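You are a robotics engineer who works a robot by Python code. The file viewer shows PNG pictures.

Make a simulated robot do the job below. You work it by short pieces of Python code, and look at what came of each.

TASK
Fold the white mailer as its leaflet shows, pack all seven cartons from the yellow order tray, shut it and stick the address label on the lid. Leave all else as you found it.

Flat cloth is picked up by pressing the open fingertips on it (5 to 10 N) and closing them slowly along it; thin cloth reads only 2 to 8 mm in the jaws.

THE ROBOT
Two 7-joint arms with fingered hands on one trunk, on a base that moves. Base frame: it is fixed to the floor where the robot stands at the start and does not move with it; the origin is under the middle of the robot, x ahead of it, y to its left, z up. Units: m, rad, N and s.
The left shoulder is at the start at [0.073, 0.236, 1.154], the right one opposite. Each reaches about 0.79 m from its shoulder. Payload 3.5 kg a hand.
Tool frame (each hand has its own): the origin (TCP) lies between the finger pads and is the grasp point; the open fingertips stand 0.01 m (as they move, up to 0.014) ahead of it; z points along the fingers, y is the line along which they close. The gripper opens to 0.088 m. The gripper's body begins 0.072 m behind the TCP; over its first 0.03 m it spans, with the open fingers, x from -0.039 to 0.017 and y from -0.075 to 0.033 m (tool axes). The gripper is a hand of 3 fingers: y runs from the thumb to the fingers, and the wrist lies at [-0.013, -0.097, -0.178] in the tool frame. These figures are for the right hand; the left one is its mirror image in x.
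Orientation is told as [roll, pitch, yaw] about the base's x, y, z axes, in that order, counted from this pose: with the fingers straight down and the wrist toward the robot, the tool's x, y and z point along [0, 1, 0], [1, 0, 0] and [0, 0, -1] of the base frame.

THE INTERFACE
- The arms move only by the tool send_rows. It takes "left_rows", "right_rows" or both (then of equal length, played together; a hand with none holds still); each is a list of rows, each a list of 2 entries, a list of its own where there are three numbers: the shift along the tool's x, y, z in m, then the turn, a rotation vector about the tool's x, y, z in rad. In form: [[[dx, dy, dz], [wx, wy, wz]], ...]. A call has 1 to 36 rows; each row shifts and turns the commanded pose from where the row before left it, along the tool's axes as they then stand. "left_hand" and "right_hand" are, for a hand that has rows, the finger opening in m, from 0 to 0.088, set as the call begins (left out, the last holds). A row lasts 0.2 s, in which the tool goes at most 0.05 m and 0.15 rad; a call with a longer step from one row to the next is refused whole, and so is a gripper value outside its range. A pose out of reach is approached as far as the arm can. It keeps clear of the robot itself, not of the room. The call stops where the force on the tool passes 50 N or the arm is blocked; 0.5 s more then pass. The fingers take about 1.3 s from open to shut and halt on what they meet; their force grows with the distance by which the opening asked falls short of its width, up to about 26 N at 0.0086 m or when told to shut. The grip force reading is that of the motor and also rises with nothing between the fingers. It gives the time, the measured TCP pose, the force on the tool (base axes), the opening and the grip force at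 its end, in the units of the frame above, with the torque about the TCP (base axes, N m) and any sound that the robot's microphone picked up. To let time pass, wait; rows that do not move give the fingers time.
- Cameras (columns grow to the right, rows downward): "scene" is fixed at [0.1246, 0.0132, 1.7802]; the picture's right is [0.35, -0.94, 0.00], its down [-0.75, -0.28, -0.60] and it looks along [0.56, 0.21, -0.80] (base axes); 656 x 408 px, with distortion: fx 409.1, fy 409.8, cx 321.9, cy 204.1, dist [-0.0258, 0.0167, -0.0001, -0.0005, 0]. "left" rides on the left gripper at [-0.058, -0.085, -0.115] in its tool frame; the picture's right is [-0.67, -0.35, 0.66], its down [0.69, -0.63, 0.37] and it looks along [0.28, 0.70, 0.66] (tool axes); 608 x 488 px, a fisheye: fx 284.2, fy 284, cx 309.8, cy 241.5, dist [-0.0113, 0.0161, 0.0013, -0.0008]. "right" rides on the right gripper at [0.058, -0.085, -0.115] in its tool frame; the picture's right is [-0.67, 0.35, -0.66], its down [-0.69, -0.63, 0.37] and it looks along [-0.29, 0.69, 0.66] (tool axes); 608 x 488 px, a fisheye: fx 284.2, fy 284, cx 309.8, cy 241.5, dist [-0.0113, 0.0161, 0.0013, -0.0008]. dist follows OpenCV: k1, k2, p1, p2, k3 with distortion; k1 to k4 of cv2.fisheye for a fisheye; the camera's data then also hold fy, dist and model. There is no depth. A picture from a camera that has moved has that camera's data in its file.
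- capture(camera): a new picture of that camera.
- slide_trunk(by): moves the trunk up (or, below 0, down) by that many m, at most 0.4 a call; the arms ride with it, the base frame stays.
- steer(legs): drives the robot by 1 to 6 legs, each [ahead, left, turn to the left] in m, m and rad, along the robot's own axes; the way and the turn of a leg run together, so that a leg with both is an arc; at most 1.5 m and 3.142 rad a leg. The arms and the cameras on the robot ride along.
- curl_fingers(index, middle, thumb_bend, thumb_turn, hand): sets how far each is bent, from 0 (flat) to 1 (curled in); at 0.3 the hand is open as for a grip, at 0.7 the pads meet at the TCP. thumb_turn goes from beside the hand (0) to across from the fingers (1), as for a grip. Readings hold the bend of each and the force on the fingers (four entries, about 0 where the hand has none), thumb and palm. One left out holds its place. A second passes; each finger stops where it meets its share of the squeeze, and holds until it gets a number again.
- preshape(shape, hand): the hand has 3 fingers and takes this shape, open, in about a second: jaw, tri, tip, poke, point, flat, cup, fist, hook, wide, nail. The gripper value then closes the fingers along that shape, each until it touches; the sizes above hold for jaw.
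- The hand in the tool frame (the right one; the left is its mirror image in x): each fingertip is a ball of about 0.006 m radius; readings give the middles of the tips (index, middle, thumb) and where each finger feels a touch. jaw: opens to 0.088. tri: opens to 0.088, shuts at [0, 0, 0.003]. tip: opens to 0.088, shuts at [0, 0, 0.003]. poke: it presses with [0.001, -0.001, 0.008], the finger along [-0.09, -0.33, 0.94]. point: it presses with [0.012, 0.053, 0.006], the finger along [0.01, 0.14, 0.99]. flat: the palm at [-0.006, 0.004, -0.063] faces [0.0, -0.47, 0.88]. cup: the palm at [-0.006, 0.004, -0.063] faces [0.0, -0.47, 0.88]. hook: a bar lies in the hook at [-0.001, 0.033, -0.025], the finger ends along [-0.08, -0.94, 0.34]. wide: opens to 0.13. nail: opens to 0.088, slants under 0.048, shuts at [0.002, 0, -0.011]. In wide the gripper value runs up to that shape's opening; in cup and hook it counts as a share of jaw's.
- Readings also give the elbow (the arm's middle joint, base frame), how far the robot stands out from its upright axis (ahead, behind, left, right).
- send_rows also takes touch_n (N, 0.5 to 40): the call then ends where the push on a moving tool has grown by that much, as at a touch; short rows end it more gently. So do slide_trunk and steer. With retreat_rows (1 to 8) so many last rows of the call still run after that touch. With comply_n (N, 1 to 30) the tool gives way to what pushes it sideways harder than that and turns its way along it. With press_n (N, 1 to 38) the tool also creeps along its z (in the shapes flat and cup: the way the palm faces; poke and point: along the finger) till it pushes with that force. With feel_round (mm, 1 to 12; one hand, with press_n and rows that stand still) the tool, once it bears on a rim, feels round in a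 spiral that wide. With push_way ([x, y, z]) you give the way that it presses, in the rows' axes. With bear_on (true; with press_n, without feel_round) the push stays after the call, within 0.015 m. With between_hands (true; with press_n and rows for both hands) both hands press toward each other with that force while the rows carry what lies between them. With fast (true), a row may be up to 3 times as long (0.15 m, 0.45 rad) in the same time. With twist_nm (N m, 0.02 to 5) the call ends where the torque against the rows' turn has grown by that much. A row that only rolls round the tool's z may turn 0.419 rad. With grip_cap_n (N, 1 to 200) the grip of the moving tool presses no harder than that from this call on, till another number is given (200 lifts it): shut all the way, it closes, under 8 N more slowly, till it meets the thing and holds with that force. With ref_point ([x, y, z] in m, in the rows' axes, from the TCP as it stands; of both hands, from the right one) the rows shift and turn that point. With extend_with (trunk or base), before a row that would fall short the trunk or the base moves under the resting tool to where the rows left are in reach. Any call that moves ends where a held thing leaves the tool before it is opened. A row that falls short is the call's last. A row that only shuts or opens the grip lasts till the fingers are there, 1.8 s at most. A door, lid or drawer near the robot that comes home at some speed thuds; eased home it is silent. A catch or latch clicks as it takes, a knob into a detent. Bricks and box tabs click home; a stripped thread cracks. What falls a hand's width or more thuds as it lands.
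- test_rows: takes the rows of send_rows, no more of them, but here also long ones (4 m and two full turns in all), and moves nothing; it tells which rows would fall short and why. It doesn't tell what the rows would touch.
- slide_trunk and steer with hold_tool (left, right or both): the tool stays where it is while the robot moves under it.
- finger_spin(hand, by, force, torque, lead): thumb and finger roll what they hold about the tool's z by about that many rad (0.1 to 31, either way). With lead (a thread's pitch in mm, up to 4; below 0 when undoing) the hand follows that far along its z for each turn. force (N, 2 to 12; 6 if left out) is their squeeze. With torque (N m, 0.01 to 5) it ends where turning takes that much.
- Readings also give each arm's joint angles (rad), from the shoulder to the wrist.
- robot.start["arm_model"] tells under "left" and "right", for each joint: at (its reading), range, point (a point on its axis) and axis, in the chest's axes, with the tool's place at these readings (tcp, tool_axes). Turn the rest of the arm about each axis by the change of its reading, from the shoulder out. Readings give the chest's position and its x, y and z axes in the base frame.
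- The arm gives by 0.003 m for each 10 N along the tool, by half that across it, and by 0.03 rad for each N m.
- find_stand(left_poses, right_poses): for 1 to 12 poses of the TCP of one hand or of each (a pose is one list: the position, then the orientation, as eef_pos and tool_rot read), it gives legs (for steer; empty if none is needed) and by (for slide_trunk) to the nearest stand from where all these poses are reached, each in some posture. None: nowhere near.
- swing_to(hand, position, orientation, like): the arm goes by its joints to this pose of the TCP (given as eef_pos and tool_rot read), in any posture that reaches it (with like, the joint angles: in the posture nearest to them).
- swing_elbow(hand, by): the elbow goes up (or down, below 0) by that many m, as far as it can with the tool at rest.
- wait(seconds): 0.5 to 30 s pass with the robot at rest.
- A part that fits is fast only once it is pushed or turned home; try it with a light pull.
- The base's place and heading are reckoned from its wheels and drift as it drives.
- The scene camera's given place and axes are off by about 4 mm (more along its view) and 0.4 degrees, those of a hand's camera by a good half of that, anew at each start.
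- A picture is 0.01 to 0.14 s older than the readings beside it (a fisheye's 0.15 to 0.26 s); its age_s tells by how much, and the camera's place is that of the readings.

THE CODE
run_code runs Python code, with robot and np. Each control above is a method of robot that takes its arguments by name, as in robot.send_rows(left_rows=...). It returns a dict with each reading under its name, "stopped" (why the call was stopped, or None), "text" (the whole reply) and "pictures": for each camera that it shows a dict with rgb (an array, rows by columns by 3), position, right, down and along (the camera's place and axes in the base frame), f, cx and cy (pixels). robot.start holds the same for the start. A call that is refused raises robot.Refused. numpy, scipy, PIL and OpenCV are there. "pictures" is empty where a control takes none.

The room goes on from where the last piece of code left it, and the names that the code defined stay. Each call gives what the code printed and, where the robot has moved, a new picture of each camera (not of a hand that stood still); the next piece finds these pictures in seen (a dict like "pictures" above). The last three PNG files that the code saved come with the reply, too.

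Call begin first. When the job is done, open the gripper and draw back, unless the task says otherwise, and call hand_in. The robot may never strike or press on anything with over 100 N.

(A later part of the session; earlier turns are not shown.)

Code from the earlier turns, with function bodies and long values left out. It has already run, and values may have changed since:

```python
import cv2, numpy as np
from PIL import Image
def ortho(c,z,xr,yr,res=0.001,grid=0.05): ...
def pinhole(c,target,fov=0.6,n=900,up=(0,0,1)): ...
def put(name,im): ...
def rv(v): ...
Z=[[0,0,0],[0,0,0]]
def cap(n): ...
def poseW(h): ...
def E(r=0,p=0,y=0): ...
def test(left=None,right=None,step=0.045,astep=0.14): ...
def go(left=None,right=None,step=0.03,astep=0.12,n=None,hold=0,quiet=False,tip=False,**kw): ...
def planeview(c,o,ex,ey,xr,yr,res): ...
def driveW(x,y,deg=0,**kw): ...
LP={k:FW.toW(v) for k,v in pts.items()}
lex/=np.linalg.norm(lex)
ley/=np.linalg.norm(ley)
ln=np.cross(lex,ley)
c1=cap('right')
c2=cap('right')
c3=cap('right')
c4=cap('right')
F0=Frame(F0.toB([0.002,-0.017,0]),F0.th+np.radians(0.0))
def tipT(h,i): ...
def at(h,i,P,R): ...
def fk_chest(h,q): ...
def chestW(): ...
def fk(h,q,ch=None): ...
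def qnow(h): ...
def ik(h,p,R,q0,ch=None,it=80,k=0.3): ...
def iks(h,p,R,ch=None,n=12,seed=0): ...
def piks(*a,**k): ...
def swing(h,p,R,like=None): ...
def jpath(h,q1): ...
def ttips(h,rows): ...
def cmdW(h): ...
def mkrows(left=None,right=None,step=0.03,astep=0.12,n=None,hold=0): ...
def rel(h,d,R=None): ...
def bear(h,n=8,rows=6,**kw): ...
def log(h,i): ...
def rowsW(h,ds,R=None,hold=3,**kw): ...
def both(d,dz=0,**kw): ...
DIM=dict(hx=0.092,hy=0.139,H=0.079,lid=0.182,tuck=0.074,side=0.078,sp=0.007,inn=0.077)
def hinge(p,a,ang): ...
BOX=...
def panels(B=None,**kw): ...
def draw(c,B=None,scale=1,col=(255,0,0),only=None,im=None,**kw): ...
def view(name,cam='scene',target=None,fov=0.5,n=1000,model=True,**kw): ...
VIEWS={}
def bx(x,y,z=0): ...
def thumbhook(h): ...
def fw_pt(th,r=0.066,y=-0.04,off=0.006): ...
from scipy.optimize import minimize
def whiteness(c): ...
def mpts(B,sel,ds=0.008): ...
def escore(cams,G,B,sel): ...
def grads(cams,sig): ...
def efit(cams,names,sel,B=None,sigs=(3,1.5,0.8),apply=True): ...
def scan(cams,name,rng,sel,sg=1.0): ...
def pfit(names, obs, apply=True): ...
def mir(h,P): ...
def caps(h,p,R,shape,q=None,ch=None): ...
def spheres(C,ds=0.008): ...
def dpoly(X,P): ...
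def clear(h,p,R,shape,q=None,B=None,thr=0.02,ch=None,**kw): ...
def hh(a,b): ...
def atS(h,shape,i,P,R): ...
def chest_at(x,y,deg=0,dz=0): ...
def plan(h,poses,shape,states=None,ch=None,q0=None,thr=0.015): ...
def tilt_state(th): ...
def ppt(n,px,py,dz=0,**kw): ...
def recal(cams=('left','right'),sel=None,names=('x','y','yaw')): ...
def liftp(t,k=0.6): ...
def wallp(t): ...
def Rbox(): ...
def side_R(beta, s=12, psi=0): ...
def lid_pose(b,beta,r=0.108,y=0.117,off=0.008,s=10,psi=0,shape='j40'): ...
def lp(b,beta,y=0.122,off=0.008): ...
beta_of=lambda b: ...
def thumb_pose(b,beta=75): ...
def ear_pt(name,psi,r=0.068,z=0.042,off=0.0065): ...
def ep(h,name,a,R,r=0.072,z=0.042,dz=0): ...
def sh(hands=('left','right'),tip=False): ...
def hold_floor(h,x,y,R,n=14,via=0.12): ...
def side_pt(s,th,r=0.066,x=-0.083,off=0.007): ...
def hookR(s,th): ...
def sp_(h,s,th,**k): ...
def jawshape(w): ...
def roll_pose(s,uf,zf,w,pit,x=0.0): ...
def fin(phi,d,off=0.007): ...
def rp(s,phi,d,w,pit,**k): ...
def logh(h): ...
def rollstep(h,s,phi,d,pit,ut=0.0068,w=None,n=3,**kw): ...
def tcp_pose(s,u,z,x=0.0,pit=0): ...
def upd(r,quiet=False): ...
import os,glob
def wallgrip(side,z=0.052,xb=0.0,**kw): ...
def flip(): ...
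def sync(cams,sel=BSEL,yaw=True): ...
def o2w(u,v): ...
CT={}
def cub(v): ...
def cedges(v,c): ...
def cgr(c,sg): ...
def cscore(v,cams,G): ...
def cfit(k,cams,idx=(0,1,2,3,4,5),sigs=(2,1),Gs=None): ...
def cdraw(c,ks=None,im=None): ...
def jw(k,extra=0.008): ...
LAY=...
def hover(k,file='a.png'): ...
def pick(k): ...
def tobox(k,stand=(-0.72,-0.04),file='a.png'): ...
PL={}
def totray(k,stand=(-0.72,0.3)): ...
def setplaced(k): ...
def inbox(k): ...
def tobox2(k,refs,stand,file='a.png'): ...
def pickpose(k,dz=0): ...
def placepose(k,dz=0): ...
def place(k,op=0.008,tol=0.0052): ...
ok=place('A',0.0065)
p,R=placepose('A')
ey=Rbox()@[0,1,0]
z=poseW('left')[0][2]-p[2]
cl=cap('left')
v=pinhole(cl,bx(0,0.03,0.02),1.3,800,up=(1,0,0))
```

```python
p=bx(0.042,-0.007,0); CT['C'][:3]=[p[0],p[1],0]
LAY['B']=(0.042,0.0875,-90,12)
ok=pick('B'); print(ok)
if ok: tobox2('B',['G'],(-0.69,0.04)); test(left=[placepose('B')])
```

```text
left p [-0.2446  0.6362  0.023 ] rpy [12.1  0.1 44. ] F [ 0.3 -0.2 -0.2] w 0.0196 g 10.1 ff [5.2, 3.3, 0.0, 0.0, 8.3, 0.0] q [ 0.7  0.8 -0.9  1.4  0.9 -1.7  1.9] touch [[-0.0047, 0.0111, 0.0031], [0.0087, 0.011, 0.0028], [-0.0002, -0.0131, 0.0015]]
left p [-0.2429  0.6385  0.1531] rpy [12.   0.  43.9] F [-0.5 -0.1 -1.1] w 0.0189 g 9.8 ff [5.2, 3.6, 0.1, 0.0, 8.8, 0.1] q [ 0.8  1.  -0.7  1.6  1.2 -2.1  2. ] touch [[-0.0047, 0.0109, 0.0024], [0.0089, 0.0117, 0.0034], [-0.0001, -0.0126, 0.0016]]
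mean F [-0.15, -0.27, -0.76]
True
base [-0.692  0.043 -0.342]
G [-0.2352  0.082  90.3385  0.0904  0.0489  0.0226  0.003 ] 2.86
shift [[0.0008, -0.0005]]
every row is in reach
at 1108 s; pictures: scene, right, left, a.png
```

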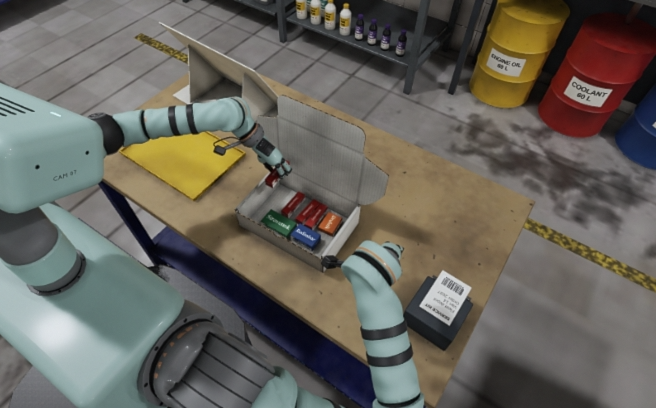

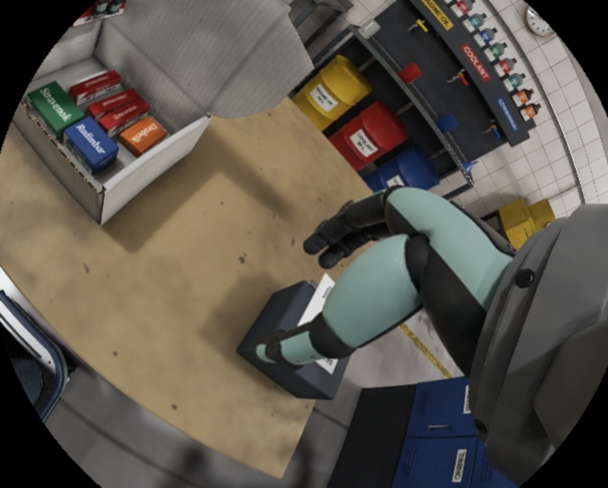

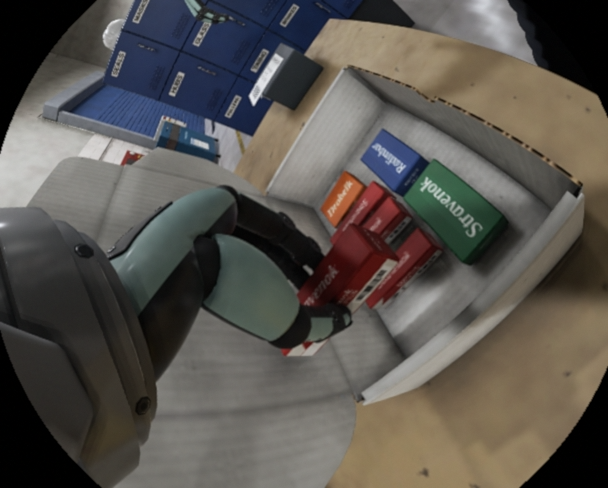

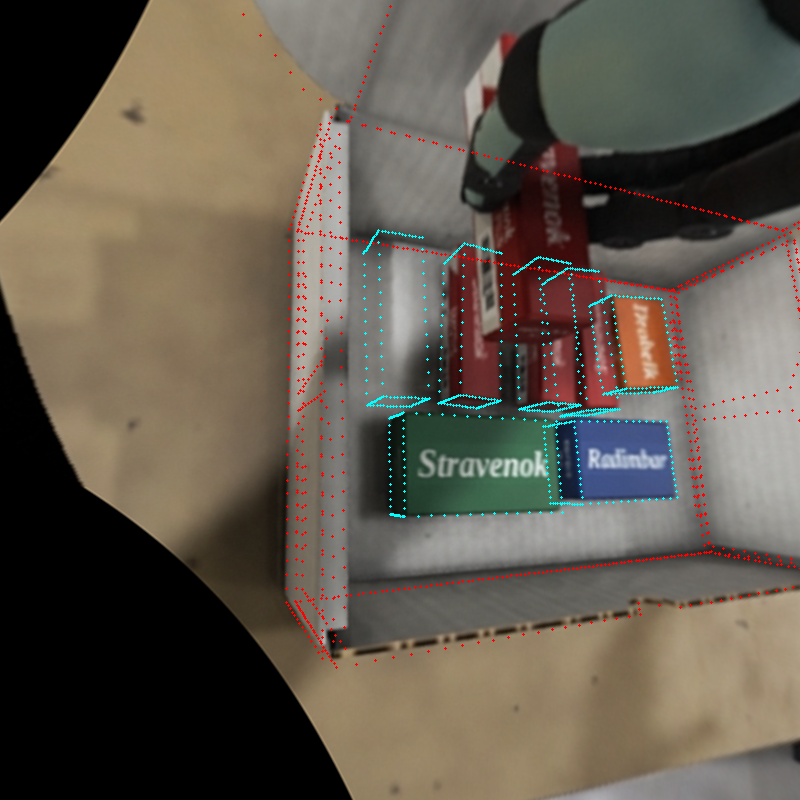

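```python
BOX.update(yaw=0.8,y=BOX['y']-0.002)
def pp(y,dz):
    LAY['B']=(0.042,y,-90,12); return placepose('B',dz)
go(left=[pp(0.078,0.09),pp(0.078,0.03)],step=0.02,hold=1,quiet=True)
go(left=[pp(0.0815,0.015),pp(0.0815,0.005)],step=0.004,touch_n=2.5); print(poseW('left')[0]-pp(0.0815,0)[0])
dz=poseW('left')[0][2]-pp(0.0815,0)[0][2]
if dz<0.009:
    go(left=[pp(0.066,dz)],step=0.0012,hold=1)
    go(left=[pp(0.077,dz)],step=0.003,hold=1,quiet=True)
    go(left=[pp(0.077,-0.003)],step=0.003,touch_n=2.5); print(poseW('left')[0]-pp(0.077,0)[0])
```

```text
STOPPED: stopped in row 7 (left hand): the force on the tool changed by as much as was asked; the commanded pose now lies on the row's line, as far along as the tool got
left p [-0.1613  0.1205  0.0306] rpy [ 11.9   0.2 -89.4] F [ 0.   0.6 -0.6] w 0.0202 g 10.3 ff [5.8, 3.7, 0.1, 0.1, 8.9, 0.1] q [ 0.9  0.5 -0.9  1.2  1.7 -1.  -0.9] touch [[-0.0057, 0.0117, 0.0033], [0.0088, 0.011, 0.0028], [-0.0002, -0.013, 0.0015]]
[-0.0001 -0.0001  0.0071]
left p [-0.1605  0.1054  0.0319] rpy [ 11.9   0.2 -89.4] F [-0.2  1.1  0.2] w 0.0203 g 10.0 ff [6.1, 3.7, 0.0, 0.0, 9.1, 0.0] q [ 0.9  0.5 -0.9  1.2  1.7 -1.  -0.8] touch [[-0.0062, 0.0114, 0.0025], [0.009, 0.0118, 0.0044], [-0.0009, -0.0128, 0.0021]]
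STOPPED: stopped in row 4 (left hand): the force on the tool changed by as much as was asked; the commanded pose now lies on the row's line, as far along as the tool got
left p [-0.1604  0.1156  0.0263] rpy [ 11.9   0.2 -89.3] F [-1.5  0.  -0.7] w 0.0205 g 9.7 ff [5.8, 3.7, 0.0, 0.0, 9.0, 0.0] q [ 0.9  0.5 -0.9  1.2  1.7 -1.  -0.9] touch [[-0.0056, 0.0118, 0.0032], [0.0096, 0.0116, 0.0028], [-0.0007, -0.0133, 0.0019]]
[ 0.0008 -0.0005  0.0028]
at 1117 s; pictures: scene, left
```

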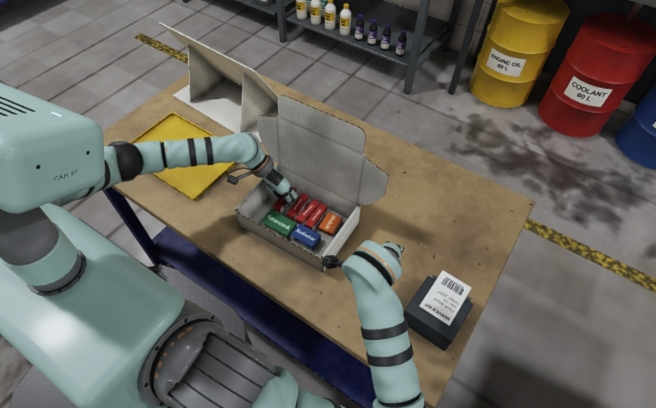

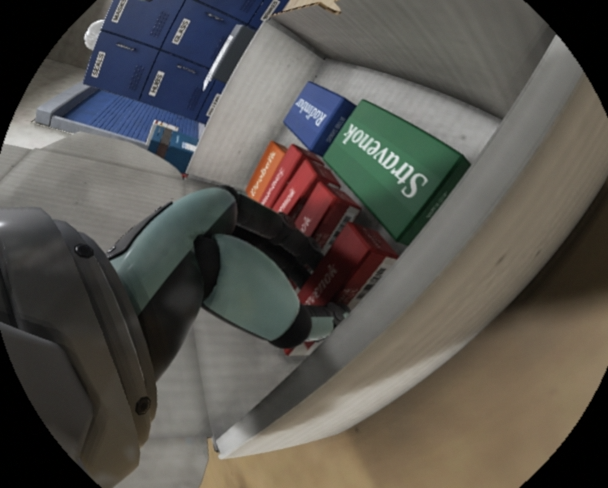

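```python
upd(robot.send_rows(left_rows=[Z]*5,left_hand=0.0265)); sh(['left'])
rowsW('left',[[0,0,0.005]]*4+[[0,0,0.022]]*5,hold=3); PL['B']=LAY['B']
go(left=[(np.array([-0.24,0.17,0.16]),E(0,0,-50))],hold=3,quiet=True)
cl=cap('left'); cr=cap('right'); cs=cap('scene')
put('a.png',np.hstack([ortho(cl,0.025,(-0.33,-0.07),(-0.13,0.21),0.0004),ortho(cr,0.025,(-0.33,-0.07),(-0.13,0.21),0.0004)]))
```

```text
left p [-0.1604  0.1157  0.0266] rpy [ 11.9   0.2 -89.3] F [-0.9 -0.   1.2] w 0.0256 g 0.0 ff [0.0, 0.7, 0.0, 0.0, 0.0, 0.1] q [ 0.9  0.5 -0.9  1.2  1.7 -1.  -0.9] touch [None, [0.0086, 0.0333, 0.001], None]
at 1123 s; pictures: scene, left, a.png
```

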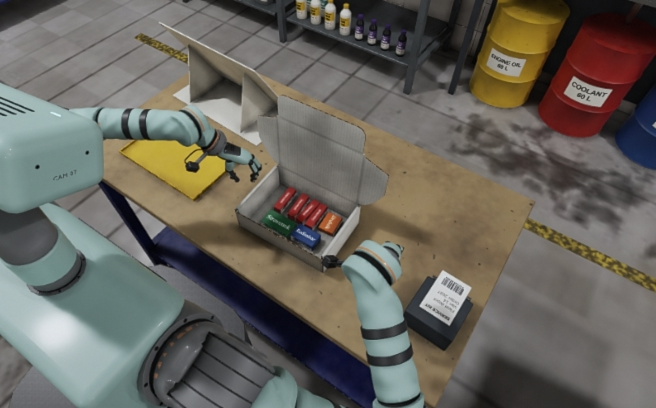

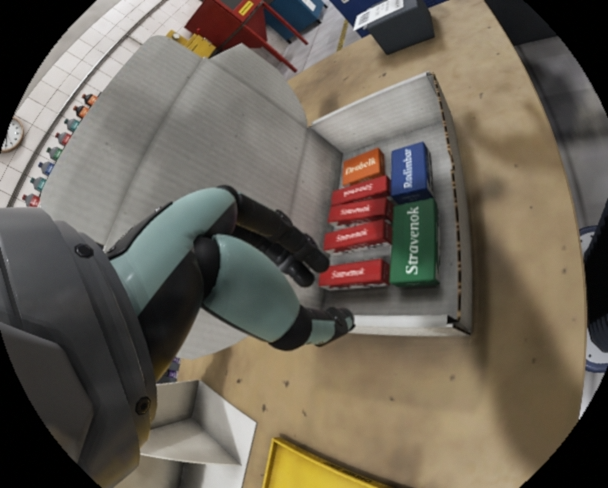

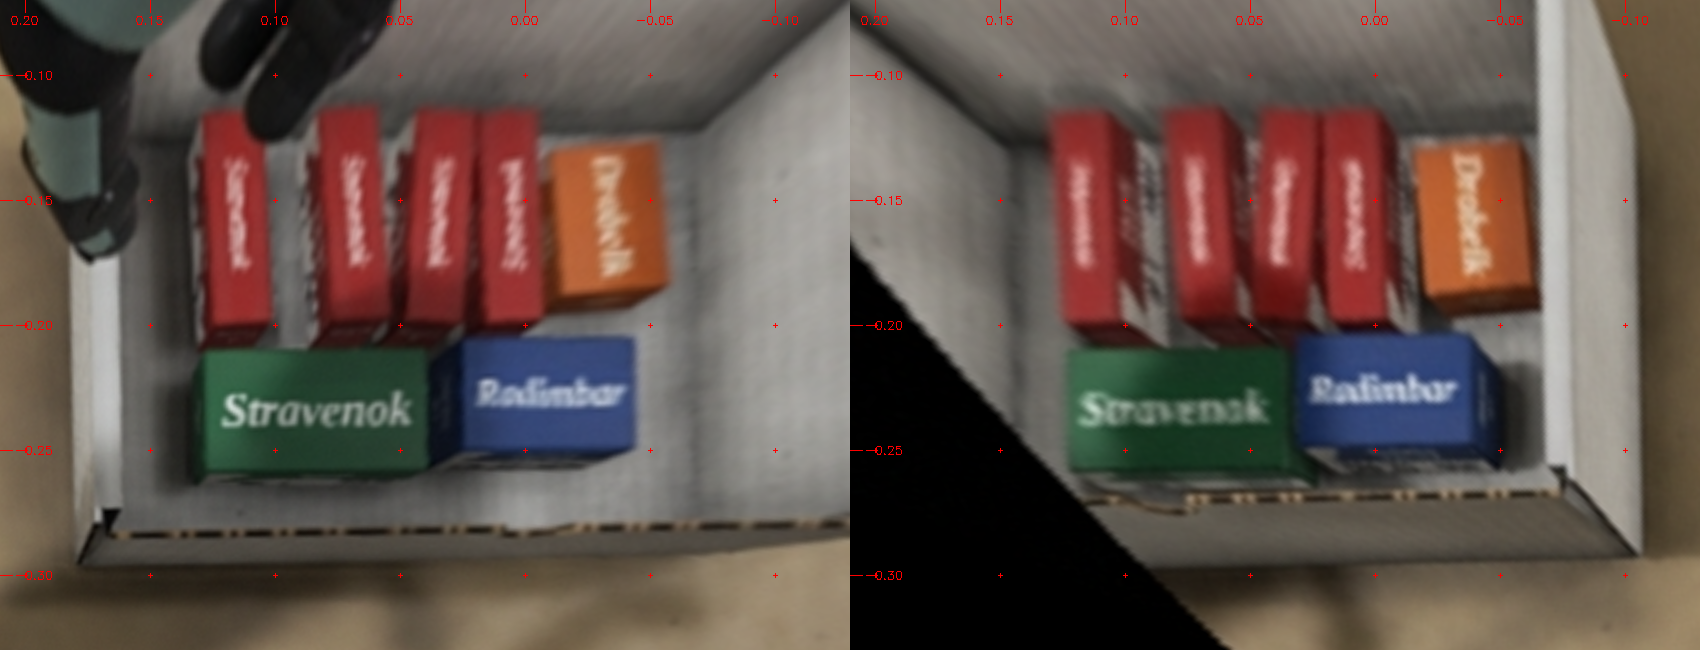

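```python
import time as _t
for f in sorted(glob.glob('*.png'),key=os.path.getmtime): print(f,Image.open(f).size)
print(os.getcwd())
print(type(LP), getattr(LP,'shape',None))
```

```text
c.png (1000, 1000)
b.png (800, 800)
a.png (1700, 650)
/workdir/runs/start0
<class 'dict'> None
at 1123 s; pictures: none, as the robot has not moved
```

```python
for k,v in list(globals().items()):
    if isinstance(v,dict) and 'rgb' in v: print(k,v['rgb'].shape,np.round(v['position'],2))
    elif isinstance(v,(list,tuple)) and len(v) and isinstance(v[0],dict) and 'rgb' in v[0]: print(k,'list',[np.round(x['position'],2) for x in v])
print({k:(type(v),np.shape(v)) for k,v in LP.items()})
print(lex,ley,ln)
```

```text
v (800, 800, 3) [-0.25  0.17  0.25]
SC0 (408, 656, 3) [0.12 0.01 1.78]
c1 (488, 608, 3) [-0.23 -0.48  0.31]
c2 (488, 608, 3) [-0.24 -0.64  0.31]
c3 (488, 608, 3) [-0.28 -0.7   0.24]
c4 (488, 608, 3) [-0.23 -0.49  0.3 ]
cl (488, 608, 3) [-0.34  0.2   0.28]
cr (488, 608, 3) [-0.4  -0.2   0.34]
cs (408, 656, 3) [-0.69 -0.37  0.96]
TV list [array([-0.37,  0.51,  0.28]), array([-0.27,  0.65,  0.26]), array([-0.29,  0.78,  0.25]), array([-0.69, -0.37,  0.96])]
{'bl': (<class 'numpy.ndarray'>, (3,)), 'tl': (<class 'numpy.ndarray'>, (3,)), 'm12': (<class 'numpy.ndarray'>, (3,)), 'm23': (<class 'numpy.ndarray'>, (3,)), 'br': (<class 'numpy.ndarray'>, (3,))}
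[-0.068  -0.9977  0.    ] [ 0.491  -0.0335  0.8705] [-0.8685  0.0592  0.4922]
at 1123 s; pictures: none, as the robot has not moved
```

```python
ims=[planeview(c,LP['bl'],lex,ley,(-0.01,0.43),(-0.005,0.315),0.00045) for c in (c1,c2,c3,c4)]
put('a.png',np.vstack([np.hstack(ims[:2]),np.hstack(ims[2:])]))
```

```text
at 1123 s; pictures: a.png
```

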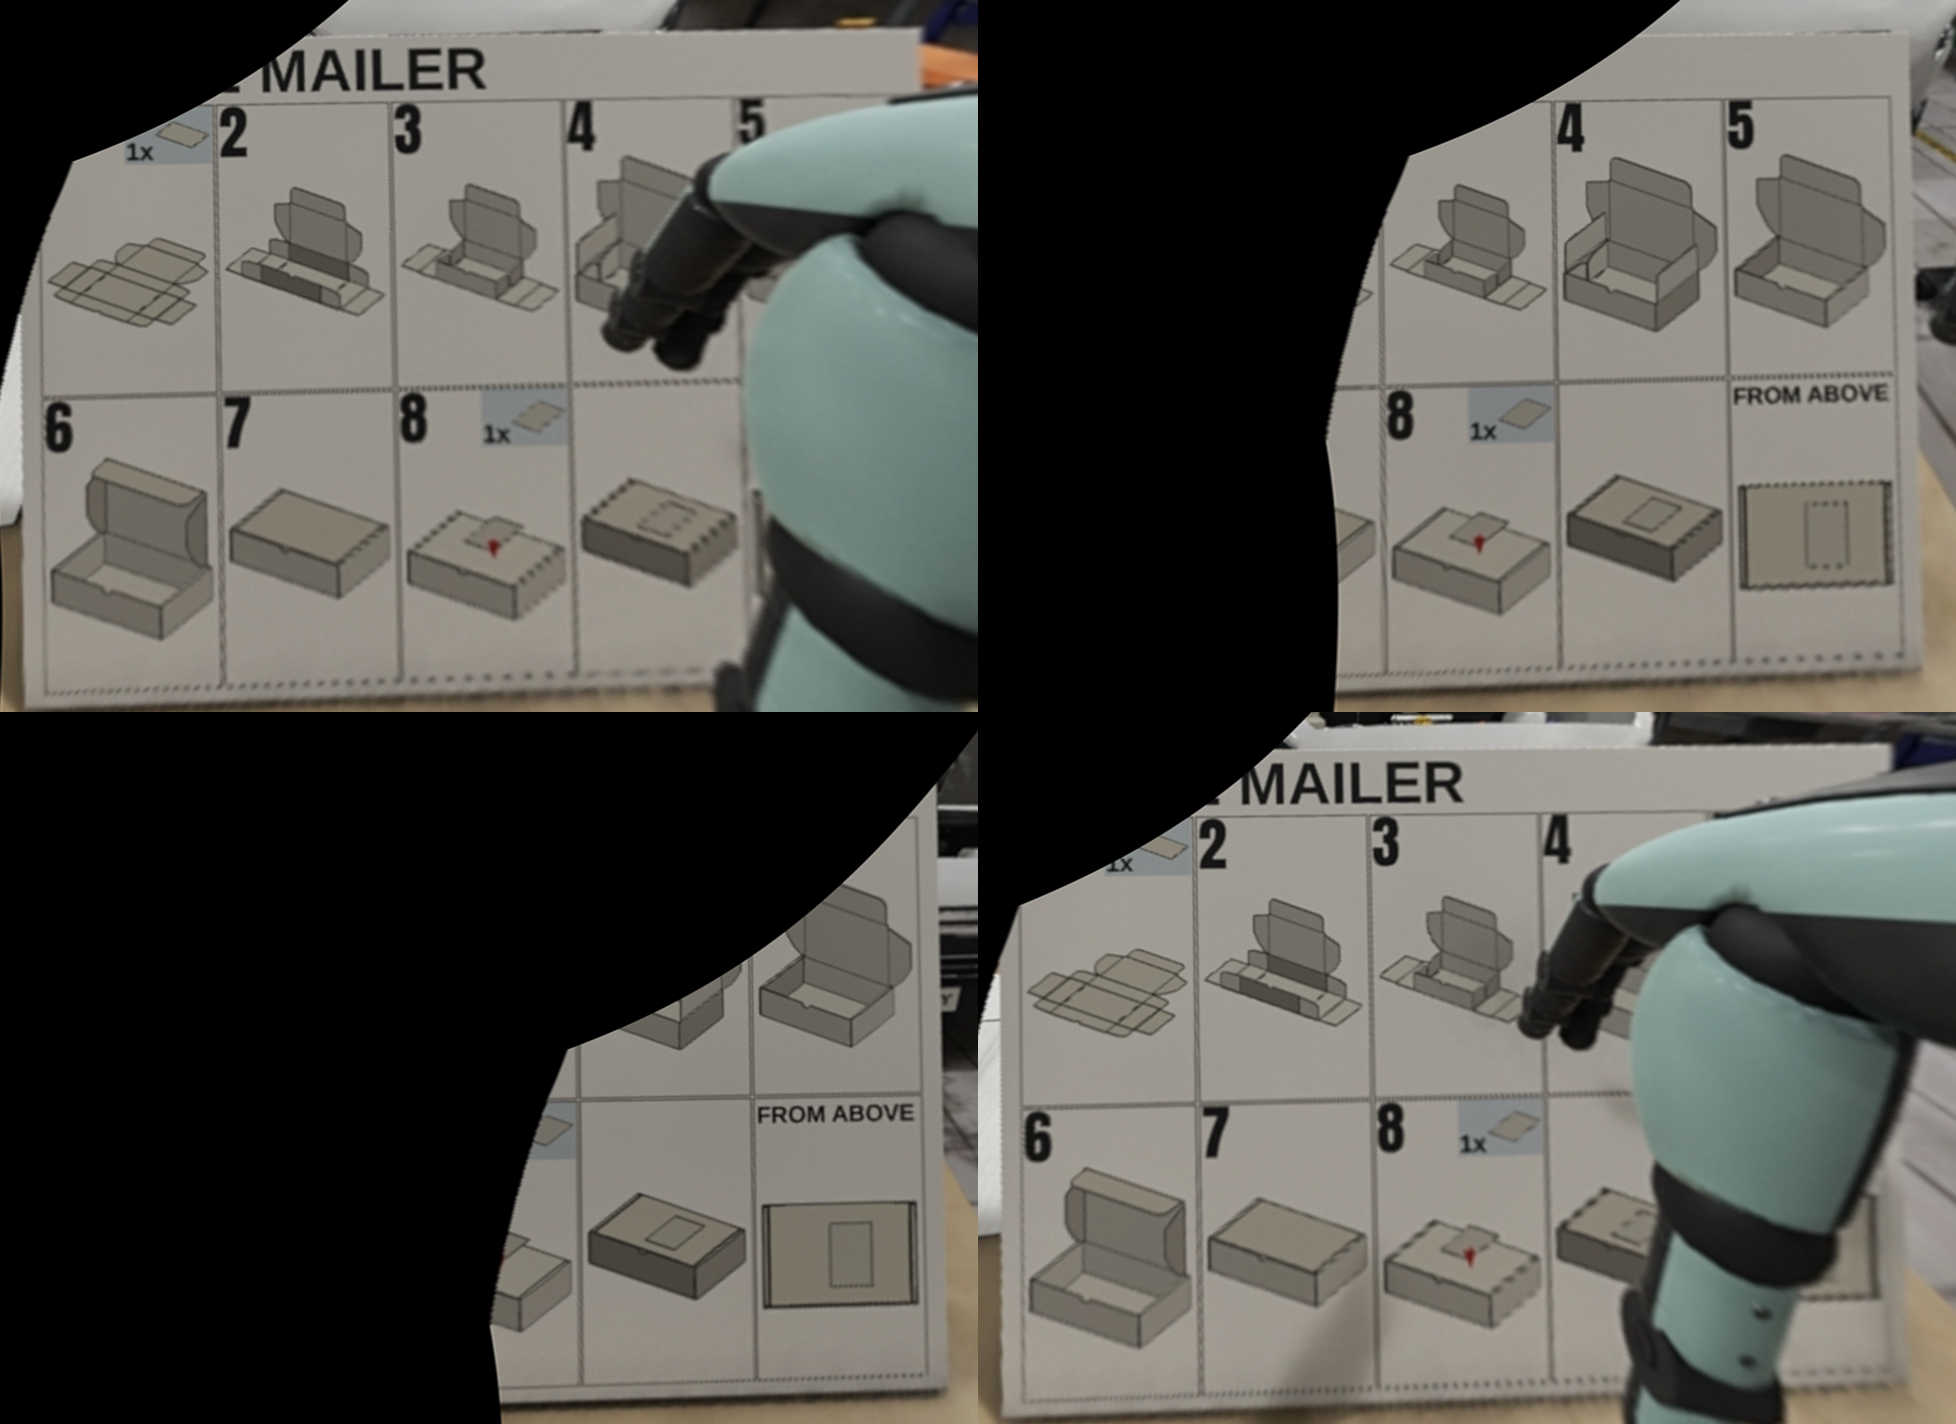

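```python
BOX.update(yaw=1.0)
def lidpt(h,y,dz=0,**kw):   # point on lid, h from its hinge
    M=panels(**kw)['lid'][1]; return (M@[0.171+h,y,0.001+dz,1])[:3]
def tuckpt(r,y,dz=0,**kw):
    M=panels(**kw)['tuck'][1]; return (M@[0.353+r,y,0.001+dz,1])[:3]
def dustpt(side,h,r,dz=0,**kw):
    s=1 if side=='l' else -1
    M=panels(**kw)['d'+side][1]; return (M@[0.171+h,s*(0.128+r),0.001+dz,1])[:3]
def tuckpose(tau,lam,y=-0.0,r=0.054,yaw=0,**kw):
    R=Rbox()@E(0,-lam,0); return (tuckpt(r,y,tuck=tau,**kw)-R@[0,0,0.003],R)
def sideR(h,beta,gam):
    s=1 if h=='right' else -1; b=np.radians(beta); g=np.radians(gam)
    z=np.array([np.cos(b),s*np.sin(b),0]); y=np.array([np.sin(b),-s*np.cos(b),0])
    R=np.array([np.cross(y,z),y,z]).T
    return Rbox()@rv([0,g,0])@R       # pitch about box y (down for >0)
def dustpose(h,phi,th,beta,gam,hh_=0.135,r=0.052):
    R=sideR(h,beta,gam); return (dustpt(h[0],hh_,r,dl=phi,dr=phi,lid=th)-R@[0,0,0.003],R)
DS=[(0,0,75,0),(30,0,55,0),(60,0,35,0),(95,0,20,0),(95,25,20,0),(95,50,20,0),(93,58,20,0)]
for base,dz in (((-0.78,0.04),0),((-0.78,0.04),-0.1)):
    ch=chest_at(*base,0,dz); print('---',base,dz)
    TS=[(0,15),(35,40),(70,65),(105,85)]
    plan('right',[tuckpose(*t) for t in TS],'shut',[dict(tuck=t[0]) for t in TS],ch=ch,thr=0.0,q0=np.array([0.8,0.5,-0.5,1.5,1.2,-1.8,1.2]))
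    ps=[dustpose('right',*d) for d in DS]
    piks('right',*ps[0],ch=ch); print(); piks('right',*ps[-1],ch=ch)
```

```text
--- (-0.78, 0.04) 0
right 0 q [ 1.4  0.3 -0.8  1.   0.9 -1.5  1.3] err 0.000 m 0.66 {'index-tuck': -1, 'middle-tuck': -1}
right 1 q [ 1.1  0.3 -0.8  1.4  0.2 -1.4  1.5] err 0.000 m 0.71 {'index-tuck': -1, 'middle-tuck': -1}
right 2 q [ 0.8  0.2 -0.8  1.5 -0.6 -1.2  1.8] err 0.000 m 0.61 {'index-tuck': -1, 'middle-tuck': -1}
right 3 q [ 0.8  0.1 -0.9  1.1 -1.3 -1.2  2.4] err 0.000 m 0.52 {'index-tuck': -1, 'middle-tuck': -1}
   [ 1.11  0.74 -1.48  0.8   0.71  0.74  2.  ] margin 0.77 elbow [-0.48 -0.33  0.34]
   [ 1.18  0.74 -1.67  0.8  -1.82 -0.81 -0.8 ] margin 0.77 elbow [-0.48 -0.33  0.35]
   [ 0.84  0.13  0.6   0.79  1.66 -1.13  0.27] margin 0.53 elbow [-0.51 -0.22  0.24]
   [ 0.98 -0.    1.12  0.8   1.31 -1.36  0.25] margin 0.40 elbow [-0.49 -0.18  0.26]

   [ 0.77  0.53 -1.46  1.52 -0.11 -1.92 -2.1 ] margin 0.90 elbow [-0.54 -0.3   0.23]
   [ 0.17  0.1  -0.53  1.5   1.44  1.   -0.25] margin 0.50 elbow [-0.69 -0.21  0.13]
   [ 0.34  0.32 -0.84  1.51 -0.8  -1.35 -2.65] margin 0.35 elbow [-0.64 -0.27  0.16]
--- (-0.78, 0.04) -0.1
right 0 q [ 1.6  0.3 -0.7  0.9  1.  -1.6  1.2] err 0.000 m 0.67 {'index-tuck': -1, 'middle-tuck': -1}
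right 1 q [ 1.3  0.4 -0.8  1.5  0.5 -1.6  1.5] err 0.000 m 0.78 {'index-tuck': -1, 'middle-tuck': -1}
right 2 q [ 1.   0.3 -0.8  1.6 -0.3 -1.3  1.6] err 0.000 m 0.70 {'index-tuck': -1, 'middle-tuck': -1}
right 3 q [ 0.8  0.2 -0.8  1.4 -1.1 -1.1  2. ] err 0.000 m 0.59 {'index-tuck': -1, 'middle-tuck': -1}
   [ 1.34  0.95 -1.65  1.12 -1.81 -0.61 -0.89] margin 0.92 elbow [-0.49 -0.37  0.32]
   [ 0.81  0.24  0.32  1.1   1.61 -1.04  0.69] margin 0.64 elbow [-0.51 -0.25  0.14]
   [ 1.01 -0.05  0.97  1.11  1.26 -1.44  0.62] margin 0.35 elbow [-0.49 -0.16  0.17]
   [ 0.79  0.52 -0.16  1.1  -1.5   0.68 -2.91] margin 0.09 elbow [-0.52 -0.31  0.16]

   [ 0.31  0.29 -0.67  1.83  1.73  1.33 -0.67] margin 0.68 elbow [-0.65 -0.26  0.05]
   [ 0.94  0.68 -1.45  1.86  0.18 -2.12 -2.15] margin 0.66 elbow [-0.51 -0.33  0.19]
   [ 0.07 -0.23 -0.24  1.82 -1.09 -0.67  2.7 ] margin 0.17 elbow [-0.72 -0.13  0.04]
at 1123 s; pictures: none, as the robot has not moved
```

```python
def revR(h,beta,gam,th=0):
    s=1 if h=='right' else -1; b=np.radians(beta); g=np.radians(gam)
    z=np.array([np.cos(b)*np.cos(g),s*np.sin(b)*np.cos(g),-np.sin(g)]); y=np.array([-np.sin(b),s*np.cos(b),0])
    return Rbox()@rv([0,-np.radians(th),0])@np.array([np.cross(y,z),y,z]).T
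def dustpose(h,phi,th,beta,gam,hh_=0.135,r=0.052,**kw):
    R=revR(h,beta,gam); return (dustpt(h[0],hh_,r,dl=phi,dr=phi,lid=th,**kw)-R@[0,0,0.003],R)
for base,dz in (((-0.68,0.04),0),((-0.68,0.04),-0.1)):
  for g in (20,50):
    ch=chest_at(*base,0,dz); print('---',base,dz,g)
    DS=[(0,0,65,g),(30,0,45,g),(60,0,25,g),(95,0,10,g),(95,25,10,g),(95,50,10,g),(93,58,10,g)]
    plan('right',[dustpose('right',*d) for d in DS],'shut',[dict(tuck=72,dl=d[0],dr=d[0],lid=d[1]) for d in DS],ch=ch,thr=0.012,q0=np.array([1,0.5,-0.7,1.0,1.8,-1.4,-0.8]))
```

```text
--- (-0.68, 0.04) 0 20
right 0 q [ 1.2  0.4  0.7  0.2  2.  -2.7 -2.1] err 0.004 m 0.16 {'middle-dr': -2, 'index-dr': -1, 'thumb-dr': 0}
right 1 q [ 0.7  0.4  0.2  1.3  2.3 -2.  -1.9] err 0.000 m 0.61 {'middle-dr': -1, 'thumb-dr': 0, 'index-dr': 0}
right 2 q [ 0.4  0.4  0.1  1.7  1.8 -1.5 -1.8] err 0.000 m 0.76 {'middle-dr': -1, 'thumb-dr': 0, 'index-dr': 0}
right 3 q [ 0.3  0.4 -0.2  1.9  1.3 -1.  -1.5] err 0.000 m 0.58 {'index-dr': -1, 'thumb-dr': 0, 'middle-dr': 0}
right 4 q [ 0.2  0.6 -0.3  2.1  1.2 -0.8 -1.5] err 0.000 m 0.44 {'index-dr': -1, 'thumb-dr': 0, 'middle-dr': 0}
right 5 q [ 0.1  0.7 -0.5  2.1  1.1 -0.5 -1.6] err 0.000 m 0.45 {'palm-tuck': -6, 'middle-tuck': -3, 'index-dr': -1, 'thumb-dr': 0, 'middle-dr': 1, 'index-tuck': 9}
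right 6 q [ 0.1  0.8 -0.6  2.   1.  -0.3 -1.5] err 0.000 m 0.48 {'middle-tuck': -6, 'palm-tuck': -4, 'index-dr': -1, 'thumb-dr': 0, 'middle-dr': 0, 'index-tuck': 1}
--- (-0.68, 0.04) 0 50
right 0 q [ 1.3  0.4  0.2  0.2  2.  -2.6 -1.9] err 0.003 m 0.16 {'middle-dr': -4, 'thumb-dr': 0, 'index-dr': 0}
right 1 q [ 0.9  0.6 -0.3  1.2  2.3 -2.  -1.5] err 0.000 m 0.55 {'middle-dr': -2, 'thumb-dr': 0, 'index-dr': 0}
right 2 q [ 0.7  0.7 -0.3  1.6  2.  -1.6 -1.2] err 0.000 m 0.89 {'middle-dr': -1, 'thumb-dr': 0, 'index-dr': 0}
right 3 q [ 0.7  0.7 -0.4  1.8  1.6 -1.3 -0.9] err 0.000 m 0.72 {'index-dr': -2, 'thumb-dr': 0, 'middle-dr': 1}
right 4 q [ 0.5  0.8 -0.5  2.   1.5 -1.2 -0.9] err 0.000 m 0.53 {'palm-tuck': -7, 'middle-tuck': -4, 'index-dr': -2, 'thumb-dr': 0, 'middle-dr': 1, 'index-tuck': 3}
right 5 q [ 0.4  0.8 -0.5  2.   1.4 -1.1 -0.9] err 0.000 m 0.47 {'index-tuck': -5, 'middle-tuck': -4, 'index-dr': -2, 'palm-tuck': -1, 'thumb-dr': 0, 'middle-dr': 1}
right 6 q [ 0.4  0.8 -0.6  2.   1.4 -1.  -1. ] err 0.000 m 0.49 {'middle-tuck': -4, 'index-tuck': -3, 'index-dr': -2, 'thumb-dr': 0, 'palm-tuck': 1, 'middle-dr': 1}
--- (-0.68, 0.04) -0.1 20
right 0 q [ 1.2  0.5 -0.   0.6  2.8 -2.6 -1.8] err 0.000 m 0.03 {'middle-dr': -2, 'index-dr': -1, 'thumb-dr': 0}
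right 1 q [ 0.8  0.5  0.1  1.4  2.4 -2.  -1.7] err 0.000 m 0.50 {'middle-dr': -1, 'thumb-dr': 0, 'index-dr': 0}
right 2 q [ 0.6  0.5  0.   1.8  1.9 -1.5 -1.5] err 0.000 m 0.69 {'middle-dr': -1, 'thumb-dr': 0, 'index-dr': 0}
right 3 q [ 0.5  0.6 -0.2  2.1  1.4 -1.2 -1.2] err 0.000 m 0.46 {'index-dr': -1, 'thumb-dr': 0, 'middle-dr': 0}
right 4 q [ 0.3  0.6 -0.2  2.2  1.3 -1.1 -1.2] err 0.000 m 0.28 {'index-dr': -1, 'thumb-dr': 0, 'middle-dr': 0}
right 5 q [ 0.2  0.7 -0.3  2.3  1.2 -0.9 -1.3] err 0.000 m 0.23 {'palm-tuck': -6, 'middle-tuck': -3, 'index-dr': -1, 'thumb-dr': 0, 'middle-dr': 1, 'index-tuck': 9}
right 6 q [ 0.1  0.7 -0.3  2.3  1.1 -0.8 -1.3] err 0.000 m 0.24 {'middle-tuck': -6, 'palm-tuck': -4, 'index-dr': -1, 'thumb-dr': 0, 'middle-dr': 0, 'index-tuck': 1}
--- (-0.68, 0.04) -0.1 50
right 0 q [ 1.4  0.5 -0.4  0.3  2.9 -2.7 -1.5] err 0.000 m 0.00 {'middle-dr': -4, 'thumb-dr': 0, 'index-dr': 0}
right 1 q [ 1.1  0.7 -0.3  1.2  2.5 -2.1 -1.3] err 0.000 m 0.36 {'middle-dr': -2, 'thumb-dr': 0, 'index-dr': 0}
right 2 q [ 0.9  0.8 -0.3  1.6  2.1 -1.7 -1. ] err 0.000 m 0.73 {'middle-dr': -1, 'thumb-dr': 0, 'index-dr': 0}
right 3 q [ 0.9  0.8 -0.4  1.8  1.8 -1.4 -0.7] err 0.000 m 0.68 {'index-dr': -2, 'thumb-dr': 0, 'middle-dr': 1}
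right 4 q [ 0.8  1.  -0.5  2.1  1.7 -1.3 -0.6] err 0.000 m 0.45 {'palm-tuck': -7, 'middle-tuck': -4, 'index-dr': -2, 'thumb-dr': 0, 'middle-dr': 1, 'index-tuck': 3}
right 5 q [ 0.6  1.  -0.5  2.2  1.5 -1.1 -0.7] err 0.000 m 0.33 {'index-tuck': -5, 'middle-tuck': -4, 'index-dr': -2, 'palm-tuck': -1, 'thumb-dr': 0, 'middle-dr': 1}
right 6 q [ 0.6  1.  -0.6  2.2  1.5 -1.1 -0.7] err 0.000 m 0.33 {'middle-tuck': -4, 'index-tuck': -3, 'index-dr': -2, 'thumb-dr': 0, 'palm-tuck': 1, 'middle-dr': 1}
at 1123 s; pictures: none, as the robot has not moved
```

```python
go(left=[(np.array([-0.3,0.27,0.24]),E(0,-25,-40))],right=[(np.array([-0.3,-0.19,0.24]),E(0,-25,40))],left_hand=0.05,right_hand=0.05,grip_cap_n=200,quiet=True)
driveW(-0.75,0.04,0)
upd(robot.wait(seconds=0.5))
cl=cap('left'); cr=cap('right'); cs=cap('scene')
LSEL={'tuck':[0,1,2,3,4,5,6],'dl':[0,1,2,3,4],'dr':[0,1,2,3,4]}
OUT={'f':[1,4,6],'sl':[0,2,3],'sr':[0,2,3],**LSEL}
Bs=efit([cs],['x','y','yaw','b','lid'],OUT,apply=False)
Bh=efit([cl,cr],['x','y','yaw','b','lid','tuck'],OUT,apply=False)
put('a.png',np.hstack([draw(cl,scale=1.5,**Bh),draw(cr,scale=1.5,**Bh)]))
_=view('b.png',cs,fov=0.55,target=[-0.16,0.04,0.14],**Bs)
```

```text
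base [-0.75   0.037  0.288]
{'x': -0.1933, 'y': 0.0499, 'yaw': 2.3386, 'b': 89.4584, 'lid': -1.5113} score 3.48
{'x': -0.195, 'y': 0.04, 'yaw': 0.3584, 'b': 87.1559, 'lid': 1.9468, 'tuck': -8.324} score 5.39
at 1127 s; pictures: scene, right, left, a.png, b.png
```

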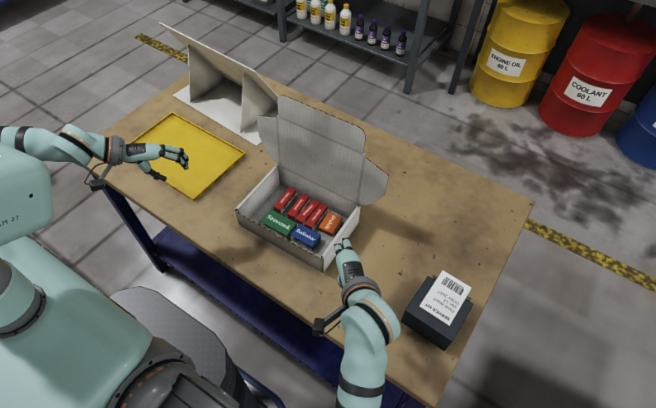

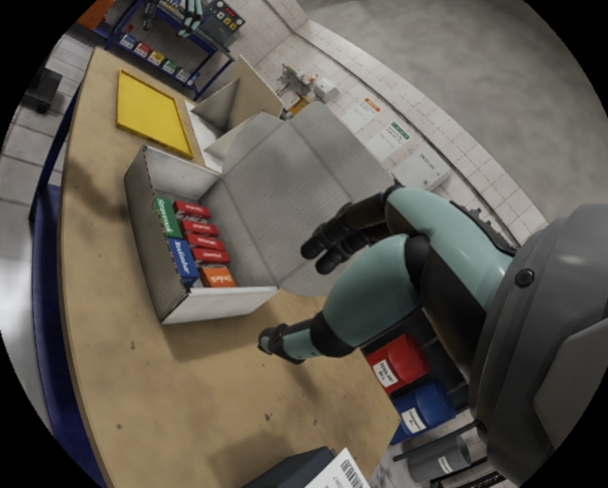

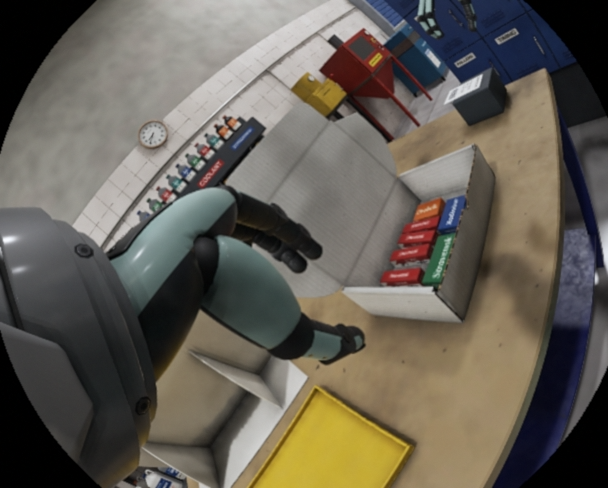

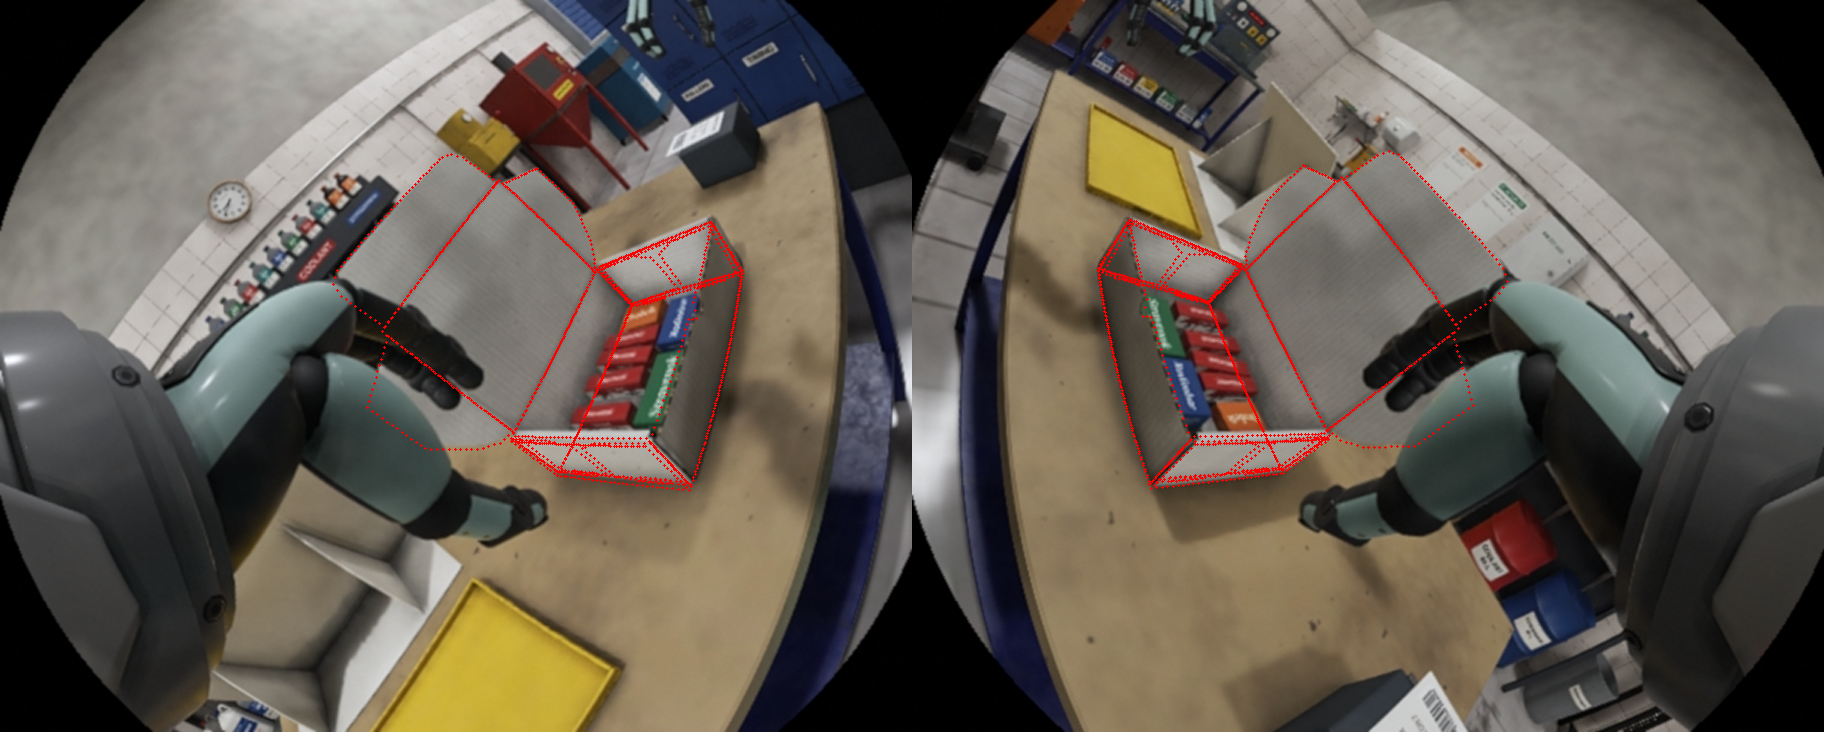

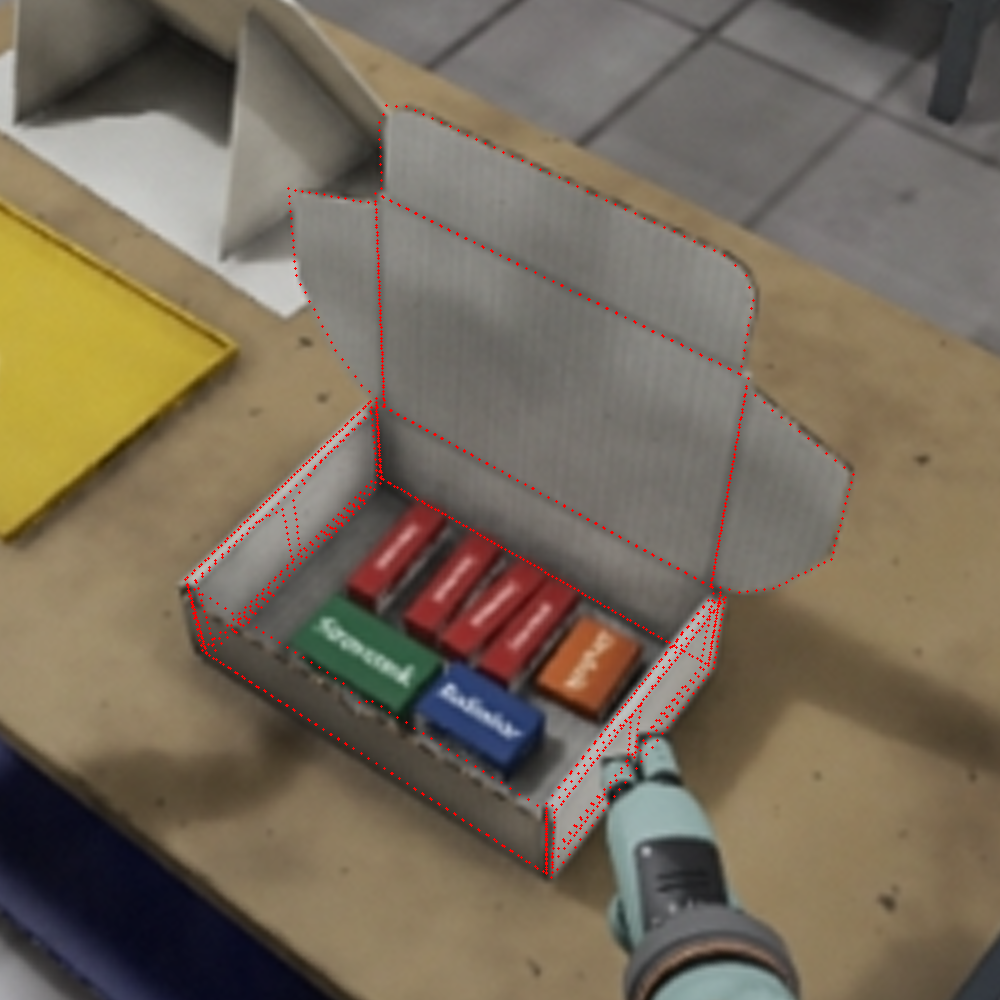

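```python
BOX.update(x=Bh['x'],y=Bh['y'],yaw=Bh['yaw'],b=88.5,lid=0,tuck=0)
G=grads([cl,cr],1.0)
def f(v):
    DIM['tuck']=v[0]*0.003; DIM['lid']=v[1]*0.003
    return -escore([cl,cr],G,{**BOX,'b':v[2]*2,'x':v[3]*0.003,'f':v[4]*2},{**OUT,'lid':[1],'b':[1]})
x0=np.array([0.072/0.003,0.182/0.003,88.5/2,BOX['x']/0.003,89/2])
r=minimize(f,x0,method='Nelder-Mead',options=dict(initial_simplex=np.vstack([x0,x0+np.eye(5)*0.6]),xatol=0.02,fatol=1e-3)); f(r.x); print(r.x*[0.003,0.003,2,0.003,2],r.fun)
BOX.update(b=r.x[2]*2,x=r.x[3]*0.003,f=r.x[4]*2)
def syncS(sel=OUT):
    r=efit([cap('scene')],['x','y','yaw'],sel,apply=False)
    pb=F0.toB([r['x'],r['y'],0]); F0.th+=np.radians(r['yaw']-BOX['yaw']); F0.o=pb-F0.R@[BOX['x'],BOX['y'],0]
syncS(); syncS()
def two(file='a.png',target=None,fov=1.2,n=900,model=True,**kw):
    t=bx(0.03,0,0.14) if target is None else target; ims=[]
    for h in ('left','right'):
        v=pinhole(cap(h),t,fov,n); VIEWS[h]=v; ims.append(draw(v,**kw) if model else v['rgb'])
    put(file,np.hstack(ims))
two()
```

```text
[ 0.0734  0.1801 87.9431 -0.1953 88.32  ] -5.521441345191829
{'x': -0.1937, 'y': 0.0502, 'yaw': 2.3516} score 3.49
{'x': -0.1953, 'y': 0.04, 'yaw': 0.3214} score 3.5
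at 1127 s; pictures: a.png
```

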